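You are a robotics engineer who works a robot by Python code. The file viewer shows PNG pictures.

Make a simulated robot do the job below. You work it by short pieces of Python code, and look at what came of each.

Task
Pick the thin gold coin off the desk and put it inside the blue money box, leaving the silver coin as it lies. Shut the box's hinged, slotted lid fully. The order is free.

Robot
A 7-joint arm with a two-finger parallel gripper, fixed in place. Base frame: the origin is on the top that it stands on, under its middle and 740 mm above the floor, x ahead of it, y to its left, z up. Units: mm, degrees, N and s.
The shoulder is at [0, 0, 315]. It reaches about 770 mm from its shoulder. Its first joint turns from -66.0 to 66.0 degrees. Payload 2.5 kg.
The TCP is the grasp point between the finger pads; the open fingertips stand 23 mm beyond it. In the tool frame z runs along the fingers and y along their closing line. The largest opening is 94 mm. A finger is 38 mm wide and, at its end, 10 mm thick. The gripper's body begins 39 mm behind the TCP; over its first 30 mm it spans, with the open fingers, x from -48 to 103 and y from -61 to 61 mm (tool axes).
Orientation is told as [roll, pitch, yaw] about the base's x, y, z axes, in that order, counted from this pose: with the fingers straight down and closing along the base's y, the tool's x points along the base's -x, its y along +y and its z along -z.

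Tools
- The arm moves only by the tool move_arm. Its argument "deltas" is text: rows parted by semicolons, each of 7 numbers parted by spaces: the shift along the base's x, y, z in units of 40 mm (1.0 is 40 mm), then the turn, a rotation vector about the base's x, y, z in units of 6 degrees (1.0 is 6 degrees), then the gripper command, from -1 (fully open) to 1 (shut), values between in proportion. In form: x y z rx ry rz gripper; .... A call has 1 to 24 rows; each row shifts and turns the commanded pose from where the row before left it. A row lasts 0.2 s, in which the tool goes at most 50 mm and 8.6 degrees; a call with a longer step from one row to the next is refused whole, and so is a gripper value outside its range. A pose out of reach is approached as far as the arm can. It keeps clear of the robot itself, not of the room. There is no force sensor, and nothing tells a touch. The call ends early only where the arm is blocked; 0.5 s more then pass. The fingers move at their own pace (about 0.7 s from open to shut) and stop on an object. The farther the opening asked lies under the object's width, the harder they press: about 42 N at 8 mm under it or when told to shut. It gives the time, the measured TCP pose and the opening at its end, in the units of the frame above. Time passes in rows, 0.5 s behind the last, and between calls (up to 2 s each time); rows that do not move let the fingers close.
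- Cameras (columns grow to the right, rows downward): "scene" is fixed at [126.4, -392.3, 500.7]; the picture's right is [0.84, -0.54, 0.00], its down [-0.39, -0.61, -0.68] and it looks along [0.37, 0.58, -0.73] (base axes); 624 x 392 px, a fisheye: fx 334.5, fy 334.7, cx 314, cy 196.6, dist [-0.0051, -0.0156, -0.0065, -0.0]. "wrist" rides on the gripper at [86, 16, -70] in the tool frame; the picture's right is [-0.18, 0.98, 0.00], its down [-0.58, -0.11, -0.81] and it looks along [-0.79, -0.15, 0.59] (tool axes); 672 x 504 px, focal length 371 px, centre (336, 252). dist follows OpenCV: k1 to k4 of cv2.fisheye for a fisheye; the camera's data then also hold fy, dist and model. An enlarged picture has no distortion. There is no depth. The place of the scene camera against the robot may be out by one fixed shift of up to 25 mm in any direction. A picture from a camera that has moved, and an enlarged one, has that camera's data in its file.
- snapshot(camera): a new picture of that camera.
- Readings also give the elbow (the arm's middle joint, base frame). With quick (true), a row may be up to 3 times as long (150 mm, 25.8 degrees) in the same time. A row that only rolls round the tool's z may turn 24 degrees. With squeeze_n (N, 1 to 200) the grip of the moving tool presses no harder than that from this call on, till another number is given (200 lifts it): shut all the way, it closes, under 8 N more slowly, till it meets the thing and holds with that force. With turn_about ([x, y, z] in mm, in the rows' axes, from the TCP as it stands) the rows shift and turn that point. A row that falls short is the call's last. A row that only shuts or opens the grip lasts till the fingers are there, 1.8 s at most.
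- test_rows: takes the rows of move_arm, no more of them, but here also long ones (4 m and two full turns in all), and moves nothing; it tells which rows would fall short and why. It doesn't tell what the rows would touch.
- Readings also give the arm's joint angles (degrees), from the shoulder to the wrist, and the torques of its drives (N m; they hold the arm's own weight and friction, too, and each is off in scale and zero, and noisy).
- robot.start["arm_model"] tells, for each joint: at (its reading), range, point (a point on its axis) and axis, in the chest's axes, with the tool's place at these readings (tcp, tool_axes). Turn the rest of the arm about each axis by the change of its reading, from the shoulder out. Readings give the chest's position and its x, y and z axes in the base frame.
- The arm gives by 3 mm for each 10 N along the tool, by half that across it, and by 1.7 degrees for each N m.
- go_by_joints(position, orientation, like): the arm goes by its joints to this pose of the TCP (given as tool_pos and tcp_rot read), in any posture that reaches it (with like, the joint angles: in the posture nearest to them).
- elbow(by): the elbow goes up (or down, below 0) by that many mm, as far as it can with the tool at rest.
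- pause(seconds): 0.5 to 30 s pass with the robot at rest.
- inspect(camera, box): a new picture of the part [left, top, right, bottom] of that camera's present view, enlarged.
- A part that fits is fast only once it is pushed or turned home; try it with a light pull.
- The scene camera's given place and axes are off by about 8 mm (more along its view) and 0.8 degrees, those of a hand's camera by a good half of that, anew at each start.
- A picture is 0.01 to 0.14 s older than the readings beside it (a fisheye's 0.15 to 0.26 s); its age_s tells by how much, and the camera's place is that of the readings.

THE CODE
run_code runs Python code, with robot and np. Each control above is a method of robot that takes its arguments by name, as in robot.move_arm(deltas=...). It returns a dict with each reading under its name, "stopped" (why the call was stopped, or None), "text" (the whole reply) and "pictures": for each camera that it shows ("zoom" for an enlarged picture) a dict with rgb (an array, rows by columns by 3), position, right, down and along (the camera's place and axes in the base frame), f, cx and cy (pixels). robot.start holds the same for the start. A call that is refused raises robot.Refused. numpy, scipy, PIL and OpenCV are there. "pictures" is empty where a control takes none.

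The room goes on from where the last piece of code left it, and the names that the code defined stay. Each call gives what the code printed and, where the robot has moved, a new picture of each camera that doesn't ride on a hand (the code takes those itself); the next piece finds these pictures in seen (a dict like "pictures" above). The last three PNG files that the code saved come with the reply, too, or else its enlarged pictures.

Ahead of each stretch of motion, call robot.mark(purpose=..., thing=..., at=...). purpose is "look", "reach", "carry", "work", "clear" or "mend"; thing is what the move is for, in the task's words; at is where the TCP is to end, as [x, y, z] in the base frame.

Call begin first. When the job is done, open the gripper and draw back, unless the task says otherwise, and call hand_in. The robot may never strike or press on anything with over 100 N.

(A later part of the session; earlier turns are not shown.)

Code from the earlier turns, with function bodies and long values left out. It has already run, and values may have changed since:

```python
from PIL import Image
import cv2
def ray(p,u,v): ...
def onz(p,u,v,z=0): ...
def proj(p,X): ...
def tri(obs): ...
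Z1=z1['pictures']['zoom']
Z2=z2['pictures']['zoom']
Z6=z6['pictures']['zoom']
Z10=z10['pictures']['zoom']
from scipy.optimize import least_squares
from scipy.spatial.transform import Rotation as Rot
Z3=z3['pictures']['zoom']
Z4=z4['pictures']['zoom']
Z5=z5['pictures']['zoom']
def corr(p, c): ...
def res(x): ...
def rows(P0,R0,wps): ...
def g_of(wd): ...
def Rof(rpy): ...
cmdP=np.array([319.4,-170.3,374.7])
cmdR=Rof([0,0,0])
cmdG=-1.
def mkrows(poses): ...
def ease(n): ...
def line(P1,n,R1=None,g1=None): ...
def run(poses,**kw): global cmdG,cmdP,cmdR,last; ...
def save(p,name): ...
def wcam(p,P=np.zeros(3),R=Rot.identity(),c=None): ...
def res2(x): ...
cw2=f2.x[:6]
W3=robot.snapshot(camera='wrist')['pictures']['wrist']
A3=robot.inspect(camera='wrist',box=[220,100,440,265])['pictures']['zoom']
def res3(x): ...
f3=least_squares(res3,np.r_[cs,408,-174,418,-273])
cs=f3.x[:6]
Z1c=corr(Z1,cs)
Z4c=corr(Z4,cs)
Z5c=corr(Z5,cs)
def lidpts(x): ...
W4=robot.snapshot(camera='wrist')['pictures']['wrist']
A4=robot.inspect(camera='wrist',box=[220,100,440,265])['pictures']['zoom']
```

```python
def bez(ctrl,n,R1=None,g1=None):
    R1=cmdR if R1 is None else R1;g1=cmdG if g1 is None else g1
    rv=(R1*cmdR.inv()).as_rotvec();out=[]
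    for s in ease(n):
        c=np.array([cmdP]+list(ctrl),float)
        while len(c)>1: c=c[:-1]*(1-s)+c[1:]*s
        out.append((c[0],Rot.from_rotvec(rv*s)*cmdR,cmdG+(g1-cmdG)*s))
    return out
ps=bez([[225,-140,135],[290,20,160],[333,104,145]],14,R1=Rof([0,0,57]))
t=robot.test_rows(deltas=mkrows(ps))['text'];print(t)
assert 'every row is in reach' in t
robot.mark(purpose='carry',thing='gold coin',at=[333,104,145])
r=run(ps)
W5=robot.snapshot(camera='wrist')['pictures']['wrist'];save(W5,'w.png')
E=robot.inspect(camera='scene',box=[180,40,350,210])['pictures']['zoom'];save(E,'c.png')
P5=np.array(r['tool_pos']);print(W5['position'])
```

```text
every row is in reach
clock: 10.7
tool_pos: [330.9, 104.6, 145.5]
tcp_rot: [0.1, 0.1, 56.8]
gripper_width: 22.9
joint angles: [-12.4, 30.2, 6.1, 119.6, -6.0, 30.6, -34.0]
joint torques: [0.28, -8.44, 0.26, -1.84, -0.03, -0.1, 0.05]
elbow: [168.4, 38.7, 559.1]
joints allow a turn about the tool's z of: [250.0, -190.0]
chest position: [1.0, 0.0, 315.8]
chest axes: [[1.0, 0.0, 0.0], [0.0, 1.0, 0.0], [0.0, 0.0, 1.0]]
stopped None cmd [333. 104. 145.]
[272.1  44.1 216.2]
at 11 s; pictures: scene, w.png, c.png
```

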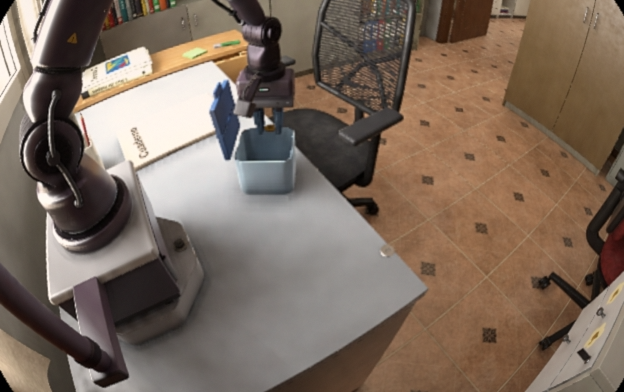

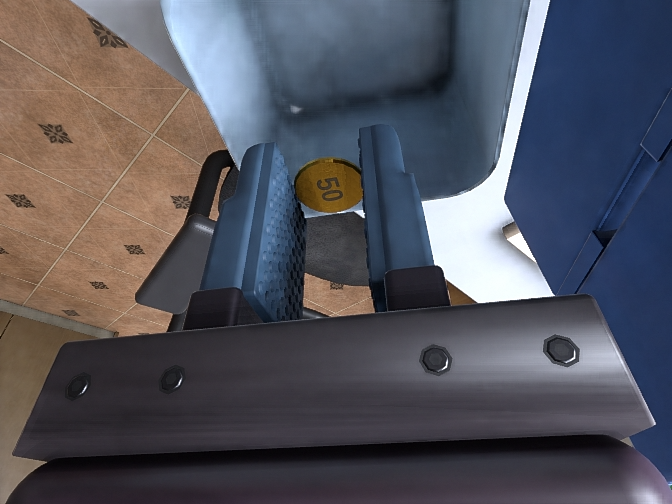

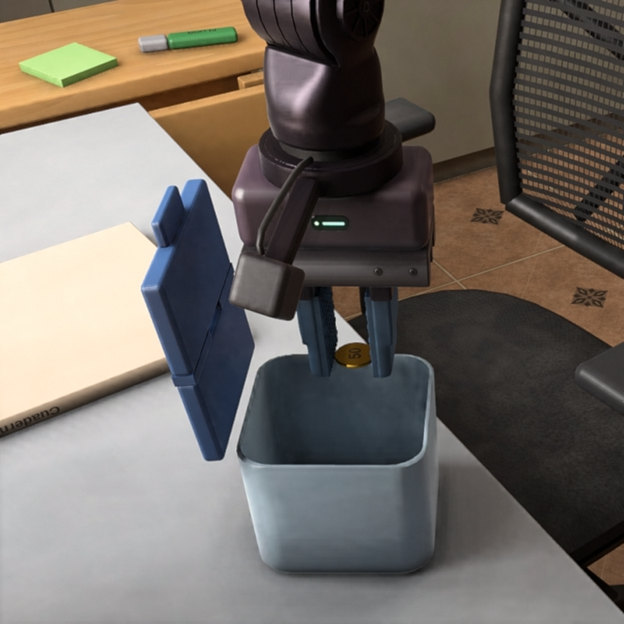

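```python
def refit():
    pass
W5c=corr(W5,cw2);Ec=corr(E,cs)
print('coin in scene pred',proj(Ec,P5+[0,0,-21.8]),'seen (352,354)')
print('lid far-bottom',tri([(W5c,504,200),(Z5c,362,220)]))
print('coin tri',tri([(W5c,328,187),(Ec,352,354)]))
n=np.array([np.cos(np.radians(-33.1)),np.sin(np.radians(-33.1)),0]);a=np.array([-n[1],n[0],0]);up=np.array([0,0,1.])
def na(X): return np.array([X@n,X@a,X[2]])
for h in (78,82,86,90):
    print(h,'wrist: hinge side',[na(onz(W5c,*q,h))[0].round(1) for q in [(529,5),(501,150)]],'far',[na(onz(W5c,*q,h))[1].round(1) for q in [(430,200),(310,216)]],'front',[na(onz(W5c,*q,h))[0].round(1) for q in [(164,25),(228,148)]])
    print('   scene: hinge side',[na(onz(Z1c,*q,h))[0].round(1) for q in [(254,405),(275,325)]],'far',[na(onz(Z1c,*q,h))[1].round(1) for q in [(320,296),(455,297)]],'front',[na(onz(Z1c,*q,h))[0].round(1) for q in [(484,400),(493,325)]],'near',[na(onz(Z1c,*q,h))[1].round(1) for q in [(295,434),(440,435)]])
print('tcp',na(P5))
F=robot.inspect(camera='wrist',box=[420,0,672,300])['pictures']['zoom'];save(F,'a.png')
```

```text
coin in scene pred [348.06 354.78] seen (352,354)
lid far-bottom (array([301.75, 182.7 ,  95.82]), [np.float64(1.4102483618342876), np.float64(1.4102483618343047)])
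coin tri (array([334.33, 106.57, 121.86]), [np.float64(0.0826637815226932), np.float64(0.08266378152266117)])
78 wrist: hinge side [np.float64(151.0), np.float64(150.3)] far [np.float64(331.7), np.float64(331.7)] front [np.float64(269.4), np.float64(269.2)]
   scene: hinge side [np.float64(153.4), np.float64(153.2)] far [np.float64(334.4), np.float64(334.3)] front [np.float64(264.8), np.float64(266.4)] near [np.float64(222.7), np.float64(222.7)]
82 wrist: hinge side [np.float64(152.6), np.float64(151.9)] far [np.float64(327.4), np.float64(327.4)] front [np.float64(267.5), np.float64(267.3)]
   scene: hinge side [np.float64(154.9), np.float64(154.7)] far [np.float64(328.7), np.float64(328.6)] front [np.float64(265.3), np.float64(266.8)] near [np.float64(218.1), np.float64(218.1)]
86 wrist: hinge side [np.float64(154.2), np.float64(153.5)] far [np.float64(323.1), np.float64(323.2)] front [np.float64(265.5), np.float64(265.3)]
   scene: hinge side [np.float64(156.4), np.float64(156.2)] far [np.float64(323.0), np.float64(322.9)] front [np.float64(265.7), np.float64(267.2)] near [np.float64(213.6), np.float64(213.6)]
90 wrist: hinge side [np.float64(155.8), np.float64(155.1)] far [np.float64(318.8), np.float64(318.9)] front [np.float64(263.6), np.float64(263.4)]
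   scene: hinge side [np.float64(158.0), np.float64(157.7)] far [np.float64(317.3), np.float64(317.2)] front [np.float64(266.1), np.float64(267.6)] near [np.float64(209.0), np.float64(209.0)]
tcp [220.08 268.33 145.5 ]
at 11 s; pictures: a.png
```

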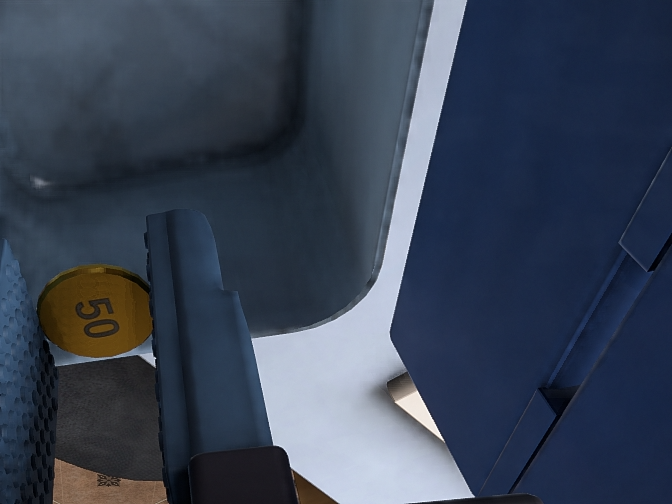

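```python
def XYZ(nn,aa,z): return nn*n+aa*a+z*up
tgt=XYZ(219,268.5,54)
robot.mark(purpose='carry',thing='gold coin',at=list(map(float,tgt.round(1))))
r=run(line(tgt,7))
W6=robot.snapshot(camera='wrist')['pictures']['wrist'];save(W6,'w.png')
E=robot.inspect(camera='scene',box=[180,40,350,210])['pictures']['zoom'];save(E,'c.png')
P6=np.array(r['tool_pos']);print(W6['position'])
```

```text
clock: 12.5
tool_pos: [331.5, 105.4, 54.7]
tcp_rot: [0.0, 0.1, 56.8]
gripper_width: 22.9
joint angles: [-14.8, 45.9, 3.3, 117.3, -8.3, 17.1, -31.8]
joint torques: [-0.38, -9.43, 0.08, -1.23, 0.0, -0.02, 0.08]
elbow: [225.2, 60.9, 506.4]
joints allow a turn about the tool's z of: [270.0, -190.0]
chest position: [1.0, 0.0, 315.8]
chest axes: [[1.0, 0.0, 0.0], [0.0, 1.0, 0.0], [0.0, 0.0, 1.0]]
stopped None cmd [330.09 105.33  54.  ]
[271.2  43.5 124.8]
at 13 s; pictures: scene, w.png, c.png
```

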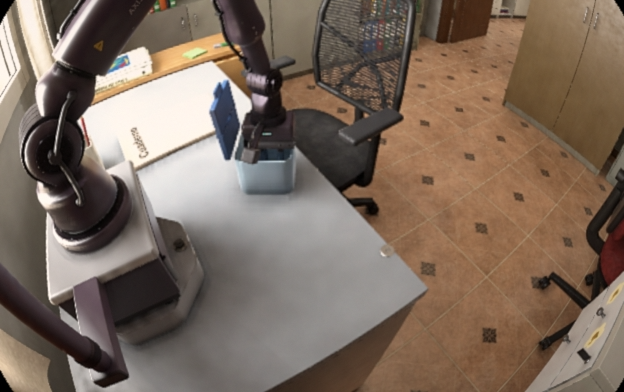

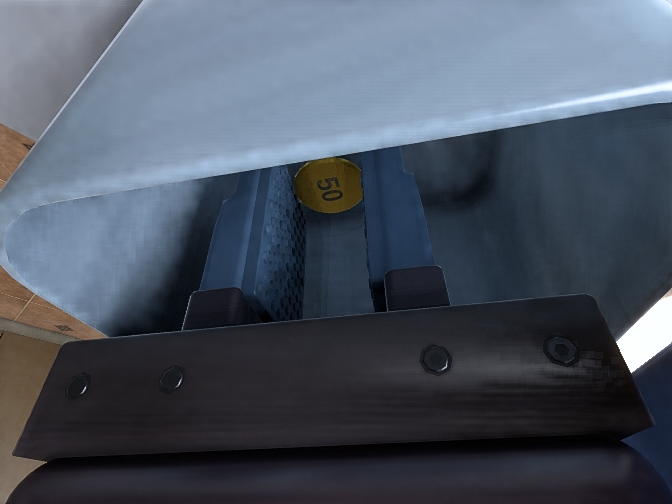

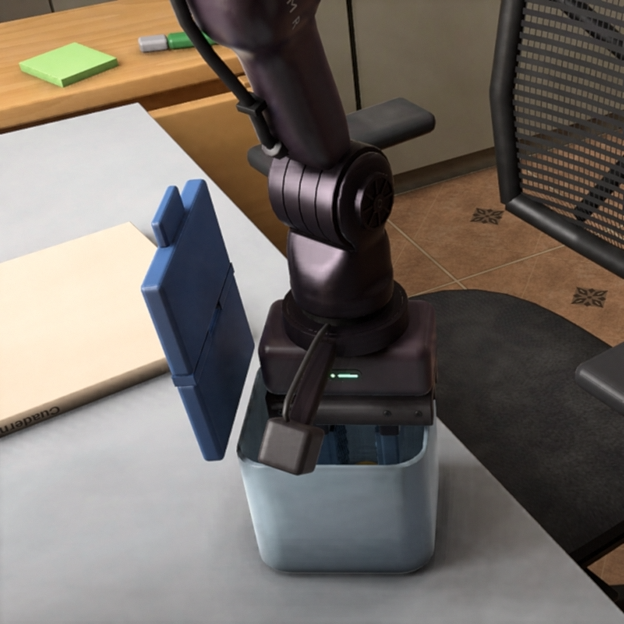

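```python
tgt=XYZ(219,268.5,118)
robot.mark(purpose='clear',thing='gold coin',at=list(map(float,tgt.round(1))))
g=g_of(40)
ps=[(cmdP,cmdR,g)]*4+[(p,R_,g) for p,R_,_ in line(tgt,5)]
r=run(ps)
W7=robot.snapshot(camera='wrist')['pictures']['wrist'];save(W7,'w.png')
E=robot.inspect(camera='scene',box=[180,40,350,210])['pictures']['zoom'];save(E,'c.png')
P7=np.array(r['tool_pos']);print(W7['position'])
```

```text
clock: 15.0
tool_pos: [330.3, 105.7, 117.2]
tcp_rot: [0.0, 0.1, 57.1]
gripper_width: 39.9
joint angles: [-12.9, 34.4, 5.7, 120.0, -7.4, 26.0, -32.9]
joint torques: [-0.07, -8.27, 0.37, -1.95, 0.0, -0.03, 0.06]
elbow: [185.9, 46.4, 548.8]
joints allow a turn about the tool's z of: [260.0, -190.0]
chest position: [1.0, 0.0, 315.8]
chest axes: [[1.0, 0.0, 0.0], [0.0, 1.0, 0.0], [0.0, 0.0, 1.0]]
stopped None cmd [330.09 105.33 118.  ]
[271.3  43.9 189. ]
at 15 s; pictures: scene, w.png, c.png
```

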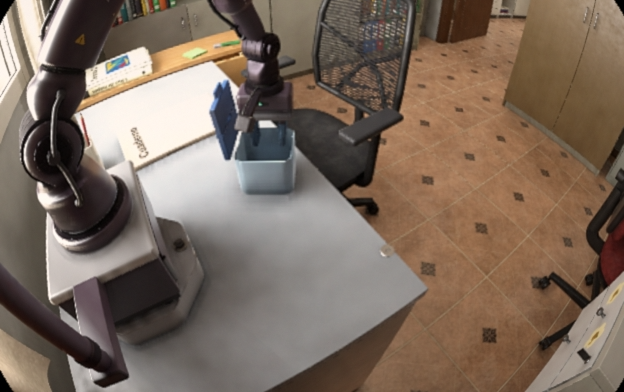

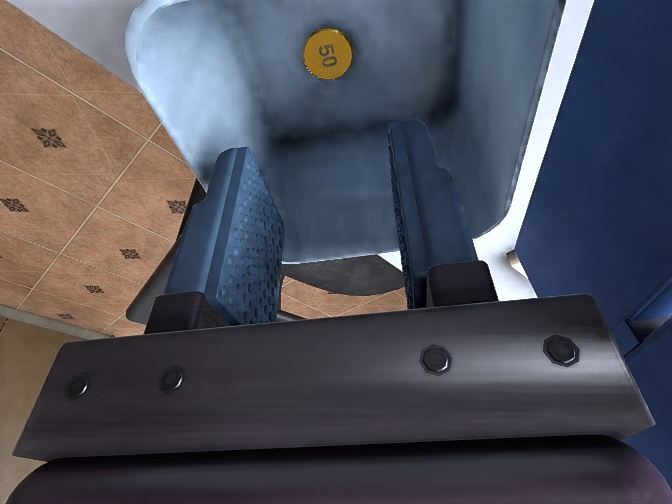

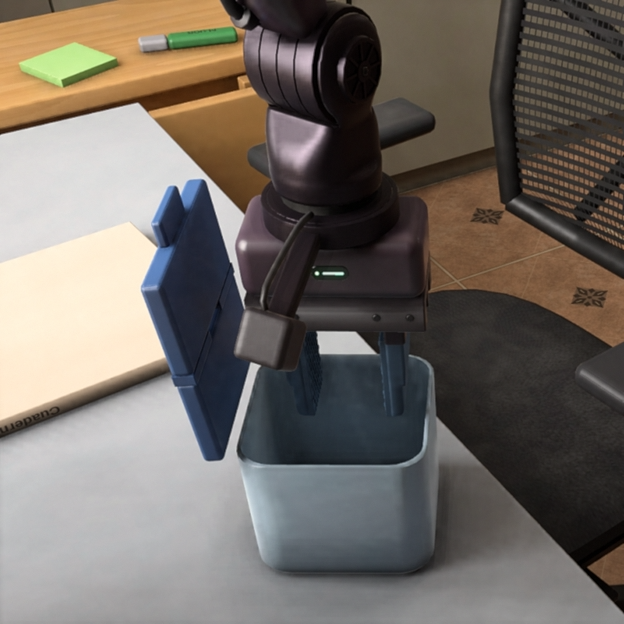

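```python
W7c=corr(W7,cw2)
X,e=tri([(W5c,504,200),(W7c,515,250),(Z5c,362,220)]);print('far-bottom',na(X),e)
def ona(p,u,v,aa):
    d=ray(p,u,v);o=np.array(p['position']);return na(o+d*(aa-o@a)/(d@a))
for nm,Z,q,aa in [('near bottom under',Z5c,(295,469),212.7),('near bottom outer',Z5c,(251,470),212.7),('far bottom under',Z5c,(362,220),323.9),
    ('near top under',Z4c,(250,402),212.7),('near top outer',Z4c,(204,402),212.7),('far top under',Z4c,(346,167),323.9),('far top outer',Z4c,(306,166),323.9)]:
    print(nm,ona(Z,*q,aa))
for hw in (18,20,22,24):
    print(hw,[ona(Z4c,*q,268.3+s*hw) for q,s in [((228,262),-1),((249,262),-1),((264,181),1),((286,181),1),((244,314),-1),((265,314),-1)]])
# lid's bottom edge and the hinge-side rim in the wrist views
print([ona(W7c,*q,aa) for q,aa in [((515,250),323.9)]],[ona(W5c,504,200,323.9)])
```

```text
far-bottom [153.31 317.76  96.12] [np.float64(1.5316478821795363), np.float64(0.5828947640867135), np.float64(1.3428031900640007)]
near bottom under [153.27 212.7   91.35]
near bottom outer [141.84 212.7   90.91]
far bottom under [152.47 323.9   90.73]
near top under [142.82 212.7  201.27]
near top outer [132.52 212.7  201.19]
far top under [142.67 323.9  200.85]
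far top outer [132.46 323.9  201.05]
18 [array([132.41, 250.3 , 214.52]), array([137.26, 250.3 , 214.55]), array([133.2 , 286.3 , 215.97]), array([138.49, 286.3 , 216.  ]), array([133.1 , 250.3 , 201.36]), array([138.03, 250.3 , 201.4 ])]
20 [array([133.12, 248.3 , 215.61]), array([137.95, 248.3 , 215.64]), array([132.54, 288.3 , 214.96]), array([137.85, 288.3 , 214.99]), array([133.81, 248.3 , 202.51]), array([138.72, 248.3 , 202.54])]
22 [array([133.84, 246.3 , 216.7 ]), array([138.64, 246.3 , 216.73]), array([131.88, 290.3 , 213.95]), array([137.21, 290.3 , 213.98]), array([134.51, 246.3 , 203.65]), array([139.41, 246.3 , 203.69])]
24 [array([134.55, 244.3 , 217.79]), array([139.33, 244.3 , 217.82]), array([131.22, 292.3 , 212.93]), array([136.57, 292.3 , 212.97]), array([135.22, 244.3 , 204.8 ]), array([140.09, 244.3 , 204.83])]
[array([151.54, 323.9 ,  92.39])] [array([149.49, 323.9 ,  91.36])]
at 15 s; pictures: none, as the robot has not moved
```

```python
from scipy.interpolate import CubicSpline
def spl(pts,N,R1=None,g1=None):
    R1=cmdR if R1 is None else R1;g1=cmdG if g1 is None else g1
    c=np.array([cmdP]+list(pts),float);s=np.r_[0,np.cumsum(np.linalg.norm(np.diff(c,axis=0),axis=1))];s/=s[-1]
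    f=CubicSpline(s,c,bc_type='natural');rv=(R1*cmdR.inv()).as_rotvec()
    return [(f(t),Rot.from_rotvec(rv*t)*cmdR,cmdG+(g1-cmdG)*t) for t in ease(N)]
ps=spl([XYZ(q[0],268.4,q[1]) for q in [(216,180),(203,234),(178,256),(153,256),(141,242),(140,210)]],15)
for p,_,_ in ps: print(na(p))
t=robot.test_rows(deltas=mkrows(ps))['text'];print(t)
assert 'every row is in reach' in t
robot.mark(purpose='reach',thing="money box's lid",at=list(map(float,ps[-1][0].round(1))))
r=run(ps)
W8=robot.snapshot(camera='wrist')['pictures']['wrist'];save(W8,'w.png')
E=robot.inspect(camera='scene',box=[180,40,350,210])['pictures']['zoom'];save(E,'c.png')
P8=np.array(r['tool_pos']);print(na(P8))
```

```text
[218.76 268.49 124.82]
[218.39 268.47 134.76]
[217.86 268.44 147.65]
[217.08 268.42 163.23]
[215.91 268.4  181.14]
[213.85 268.39 200.79]
[209.16 268.4  220.68]
[199.7  268.4  238.94]
[184.58 268.4  252.82]
[165.45 268.4  258.62]
[148.88 268.4  253.17]
[140.26 268.4  240.01]
[138.38 268.4  227.31]
[139.06 268.4  217.1 ]
[140.  268.4 210. ]
every row is in reach
clock: 18.5
tool_pos: [263.2, 149.5, 211.6]
tcp_rot: [0.0, 0.1, 57.1]
gripper_width: 39.9
joint angles: [-17.8, 13.7, 12.7, 128.3, -4.8, 38.5, -23.1]
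joint torques: [0.26, -6.89, 0.39, -2.32, 0.09, 0.1, -0.01]
elbow: [93.0, 33.1, 601.0]
joints allow a turn about the tool's z of: [210.0, -200.0]
chest position: [1.0, 0.0, 315.8]
chest axes: [[1.0, 0.0, 0.0], [0.0, 1.0, 0.0], [0.0, 0.0, 1.0]]
stopped None cmd [263.85 148.39 210.  ]
[138.85 268.97 211.6 ]
at 19 s; pictures: scene, w.png, c.png
```

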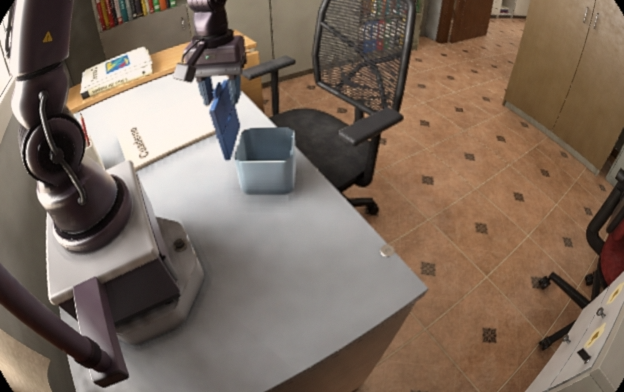

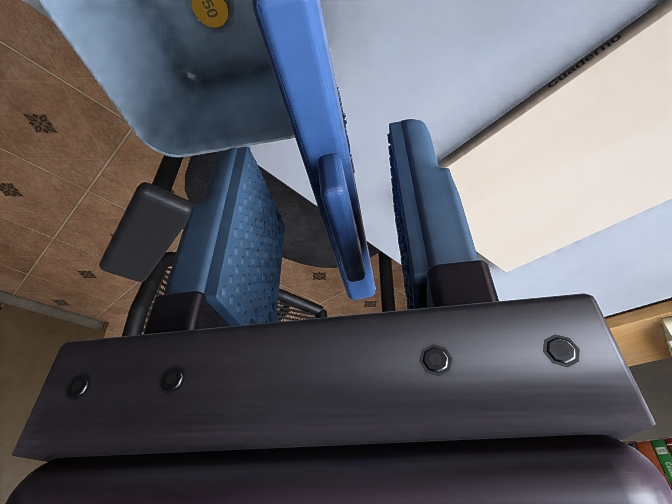

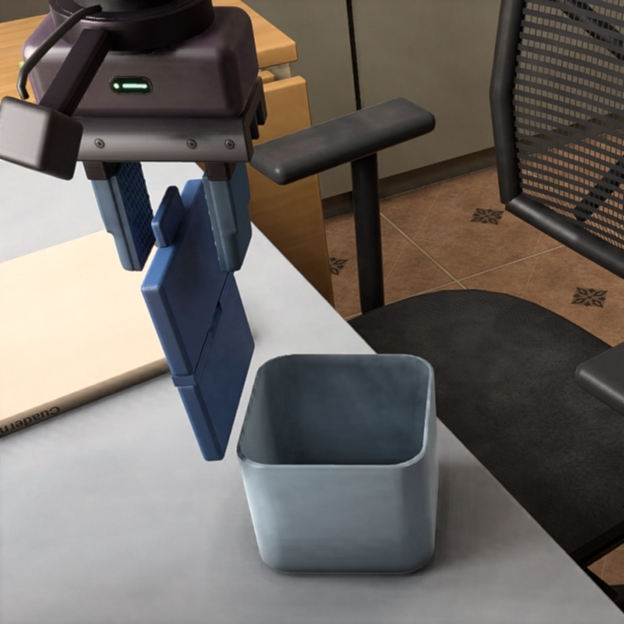

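```python
Hn,Hz=152.5,87.
def arcpt(th,r=100,v=10.5,w=40):
    c,s=np.cos(np.radians(th)),np.sin(np.radians(th))
    return XYZ(Hn+r*c-v*s+w/2,268.4,Hz+r*s+v*c+23)
ps=[(arcpt(102+(60-102)*s),cmdR,cmdG) for s in ease(8)]
for p,_,_ in ps: print(na(p))
robot.mark(purpose='work',thing="money box's lid",at=list(map(float,ps[-1][0].round(1))))
r=run(ps)
W9=robot.snapshot(camera='wrist')['pictures']['wrist'];save(W9,'w.png')
E=robot.inspect(camera='scene',box=[180,40,350,210])['pictures']['zoom'];save(E,'c.png')
P9=np.array(r['tool_pos']);print(na(P9))
```

```text
[146.28 268.4  207.07]
[154.49 268.4  208.92]
[165.39 268.4  210.3 ]
[177.77 268.4  210.41]
[190.08 268.4  209.  ]
[200.78 268.4  206.49]
[208.75 268.4  203.79]
[213.41 268.4  201.85]
clock: 20.4
tool_pos: [323.7, 110.1, 202.8]
tcp_rot: [0.1, 0.1, 57.1]
gripper_width: 39.9
joint angles: [-10.0, 20.6, 9.7, 119.9, -5.3, 40.1, -34.0]
joint torques: [0.22, -7.68, 0.23, -2.7, -0.06, 0.0, 0.01]
elbow: [128.0, 30.5, 588.2]
joints allow a turn about the tool's z of: [240.0, -190.0]
chest position: [1.0, 0.0, 315.8]
chest axes: [[1.0, 0.0, 0.0], [0.0, 1.0, 0.0], [0.0, 0.0, 1.0]]
stopped None cmd [325.35 108.3  201.85]
[211.04 269.01 202.8 ]
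at 20 s; pictures: scene, w.png, c.png
```

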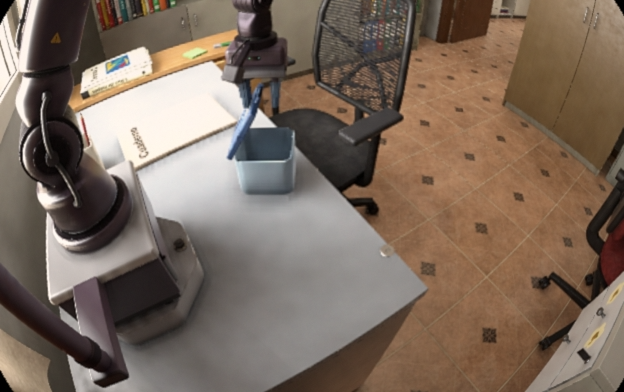

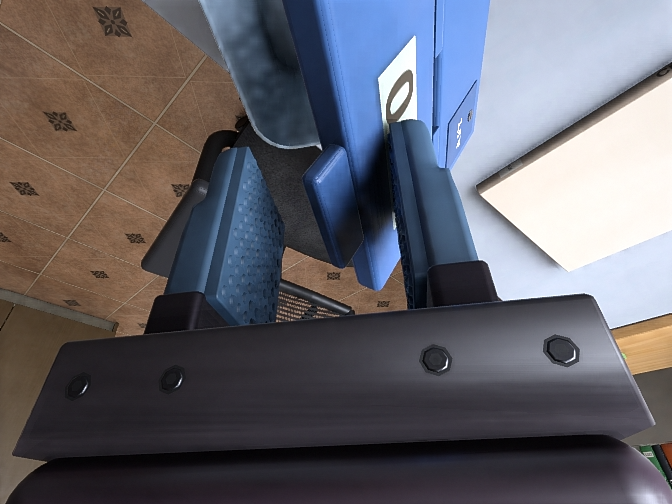

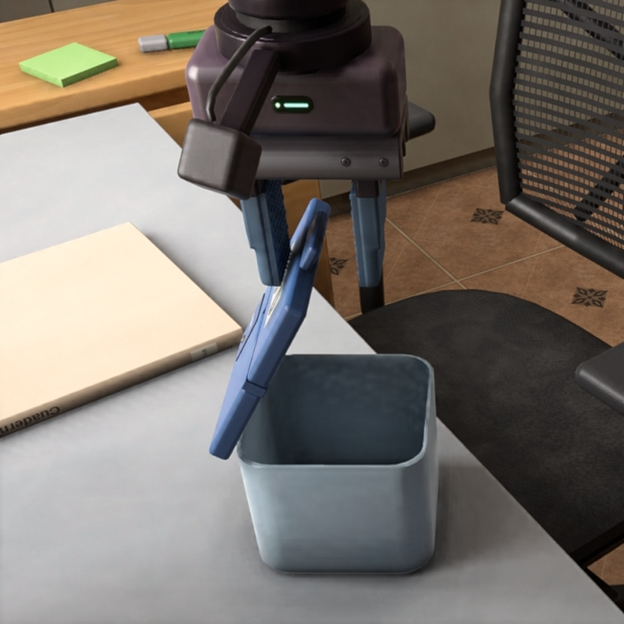

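```python
G=robot.inspect(camera='scene',box=[215,75,305,165])['pictures']['zoom'];Gc=corr(G,cs)
def lidc(th,H=(Hn,Hz),u0=4,u1=114.5,v0=0,v1=10.5):
    c,s=np.cos(np.radians(th)),np.sin(np.radians(th))
    return [XYZ(H[0]+u*c-v*s,aa,H[1]+u*s+v*c) for aa in (212.7,323.9) for u,v in [(u0,v0),(u1,v0),(u1,v1),(u0,v1)]]
im=G['rgb'].copy()
for p in lidc(61):
    q=proj(Gc,p);cv2.circle(im,tuple(int(v) for v in q),2,(255,0,0),-1);print(q)
Image.fromarray(im).save('a.png')
```

```text
[147.11 593.41]
[289.12 303.79]
[249.97 286.08]
[111.72 579.59]
[208.76 368.12]
[340.16  88.52]
[306.27  71.73]
[177.71 354.62]
at 20 s; pictures: a.png
```

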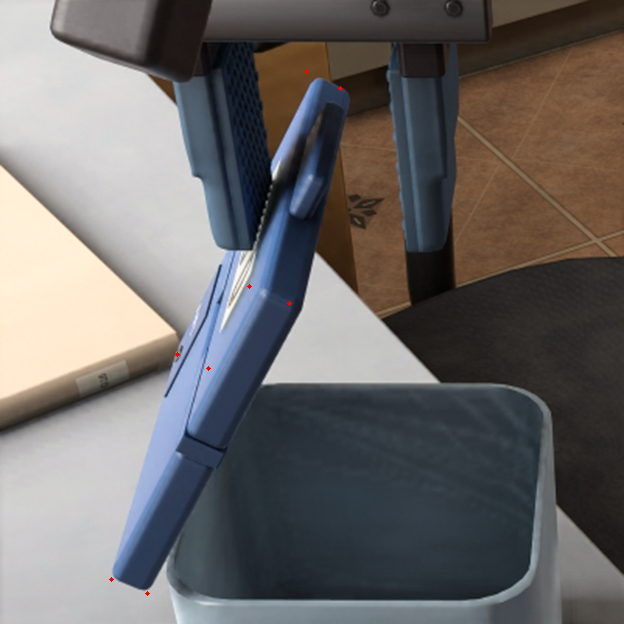

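```python
ps=[(arcpt(60+(0.3-60)*s),cmdR,cmdG) for s in ease(11)]
print(na(ps[-1][0]))
robot.mark(purpose='work',thing="money box's lid",at=list(map(float,ps[-1][0].round(1))))
r=run(ps)
W10=robot.snapshot(camera='wrist')['pictures']['wrist'];save(W10,'w.png')
E=robot.inspect(camera='scene',box=[222,110,322,205])['pictures']['zoom'];save(E,'c.png')
P10=np.array(r['tool_pos']);print(na(P10))
```

```text
[272.44 268.4  121.02]
clock: 22.9
tool_pos: [374.7, 77.2, 125.4]
tcp_rot: [0.3, 0.2, 57.1]
gripper_width: 40.3
joint angles: [-7.2, 37.2, 5.2, 111.3, -5.7, 32.0, -40.8]
joint torques: [0.77, -5.82, -0.15, -2.0, -0.13, -0.76, 0.0]
elbow: [200.7, 26.6, 537.4]
joints allow a turn about the tool's z of: [270.0, -180.0]
chest position: [1.0, 0.0, 315.8]
chest axes: [[1.0, 0.0, 0.0001], [0.0, 1.0, 0.0], [-0.0001, 0.0, 1.0]]
stopped None cmd [374.8   76.06 121.02]
[271.73 269.3  125.4 ]
at 23 s; pictures: scene, w.png, c.png
```

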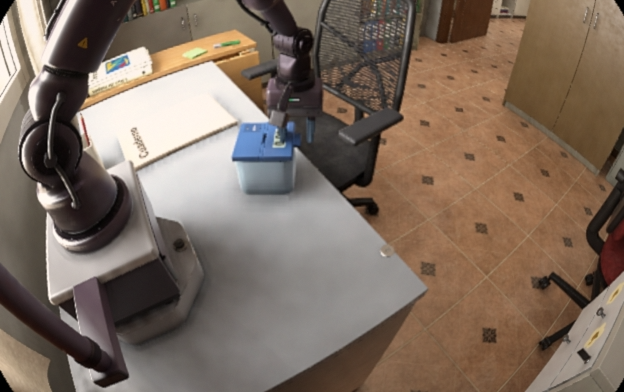

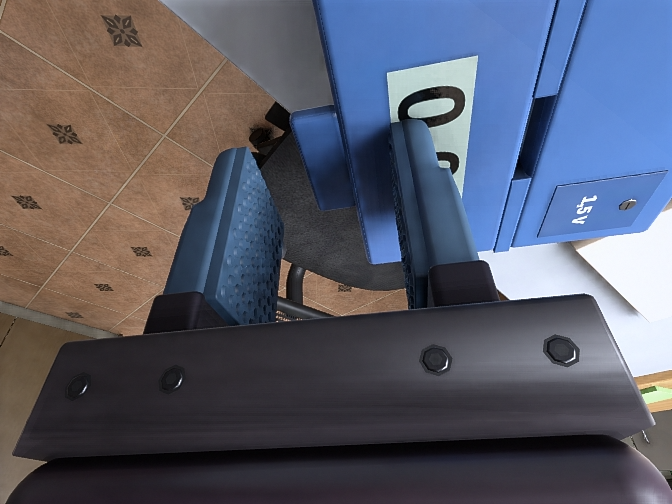

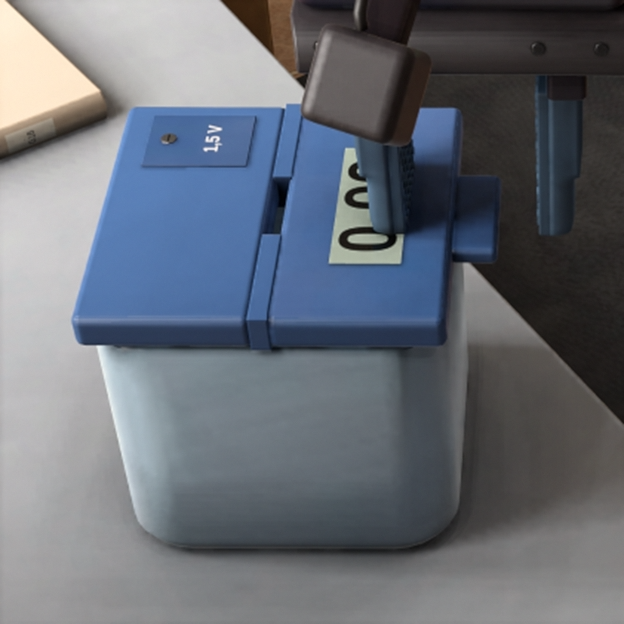

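```python
Ec=corr(E,cs)
for nm,q,aa in [('near top rear',(72,318),212.7),('near top front',(446,320),212.7),('near bot rear',(80,345),212.7),('near bot front',(440,346),212.7),('far top rear',(135,107),323.9),('far top front',(457,108),323.9)]:
    print(nm,ona(Ec,*q,aa))
G=robot.inspect(camera='scene',box=[228,140,302,185])['pictures']['zoom'];save(G,'a.png');Gc=corr(G,cs)
W10c=corr(W10,cw2)
print([na(onz(W10c,*q,101)) for q in [(372,263),(490,252),(515,248),(645,233)]])
G2=robot.inspect(camera='wrist',box=[330,130,672,330])['pictures']['zoom'];save(G2,'b.png')
```

```text
near top rear [155.76 212.7   98.92]
near top front [267.52 212.7   99.12]
near bot rear [156.26 212.7   88.33]
near bot front [265.25 212.7   88.89]
far top rear [156.82 323.9   97.78]
far top front [265.49 323.9   98.2 ]
[array([264.54, 319.63, 101.  ]), array([215.22, 321.01, 101.  ]), array([205.46, 320.08, 101.  ]), array([156.98, 319.51, 101.  ])]
at 23 s; pictures: a.png, b.png
```

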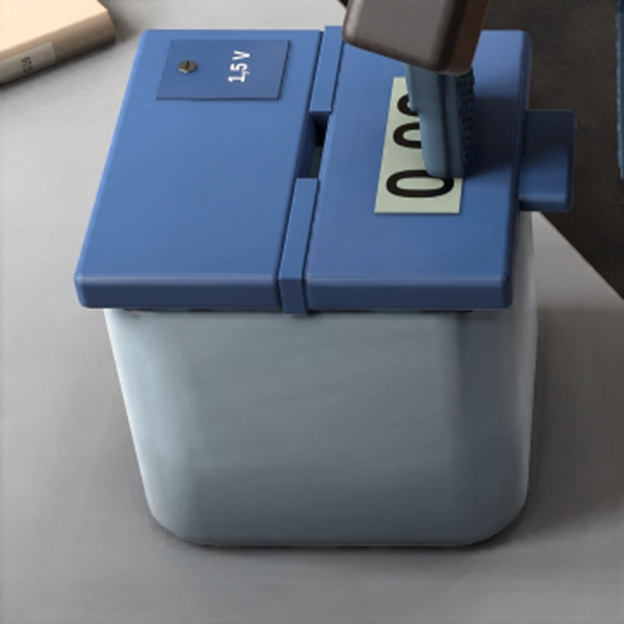

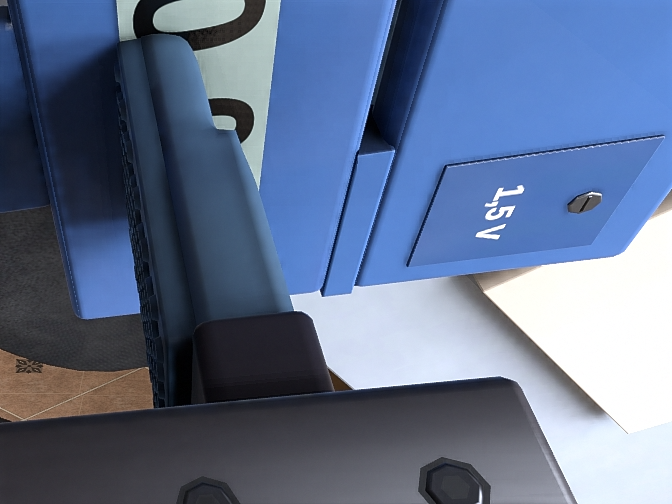

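```python
tgt=XYZ(272,262,245)
robot.mark(purpose='clear',thing="money box's lid",at=list(map(float,tgt.round(1))))
ps=line(tgt,8)
g0=cmdG
ps=[(p,R_,g0 if i<2 else g0+(-1-g0)*min(1,(i-1)/4)) for i,(p,R_,_) in enumerate(ps)]
r=run(ps)
G=robot.inspect(camera='scene',box=[228,140,302,185])['pictures']['zoom'];save(G,'a.png');Gc=corr(G,cs)
S=robot.inspect(camera='scene',box=[356,230,436,300])['pictures']['zoom'];save(S,'b.png')
W11=robot.snapshot(camera='wrist')['pictures']['wrist'];save(W11,'w.png')
```

```text
clock: 24.9
tool_pos: [371.1, 71.1, 245.8]
tcp_rot: [0.1, 0.0, 57.1]
gripper_width: 94.1
joint angles: [-4.5, 20.3, 7.5, 109.5, -3.2, 50.5, -43.5]
joint torques: [0.19, -8.33, 0.37, -3.2, 0.01, 0.01, 0.05]
elbow: [124.8, 14.0, 588.3]
joints allow a turn about the tool's z of: [250.0, -180.0]
chest position: [1.0, 0.0, 315.8]
chest axes: [[1.0, 0.0, 0.0], [0.0, 1.0, 0.0], [0.0, 0.0, 1.0]]
stopped None cmd [370.94  70.94 245.  ]
at 25 s; pictures: scene, a.png, b.png, w.png
```

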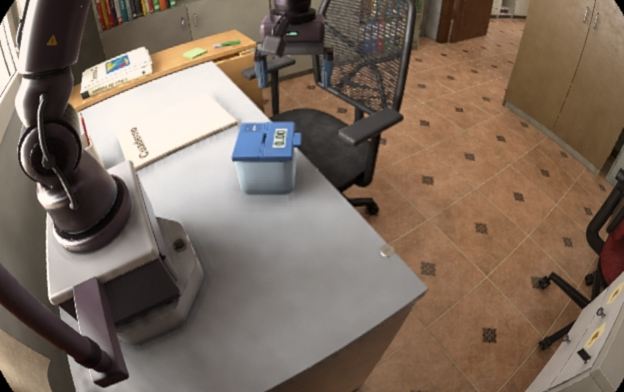

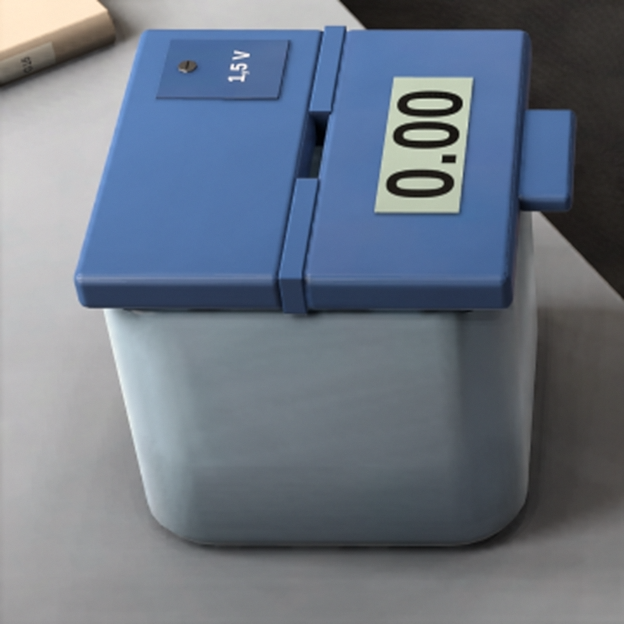

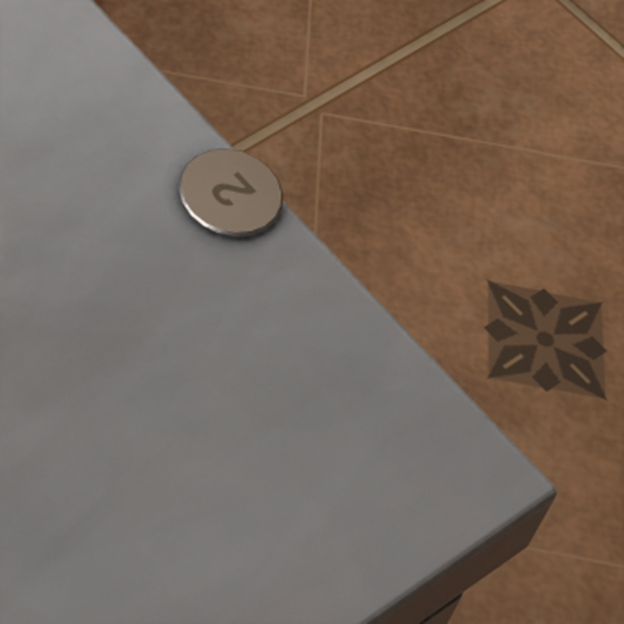

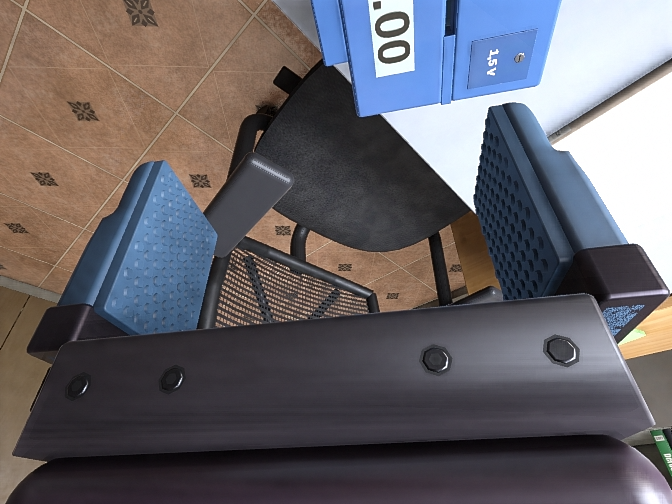

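Request:
hand_in()

```text
Handed in.
```

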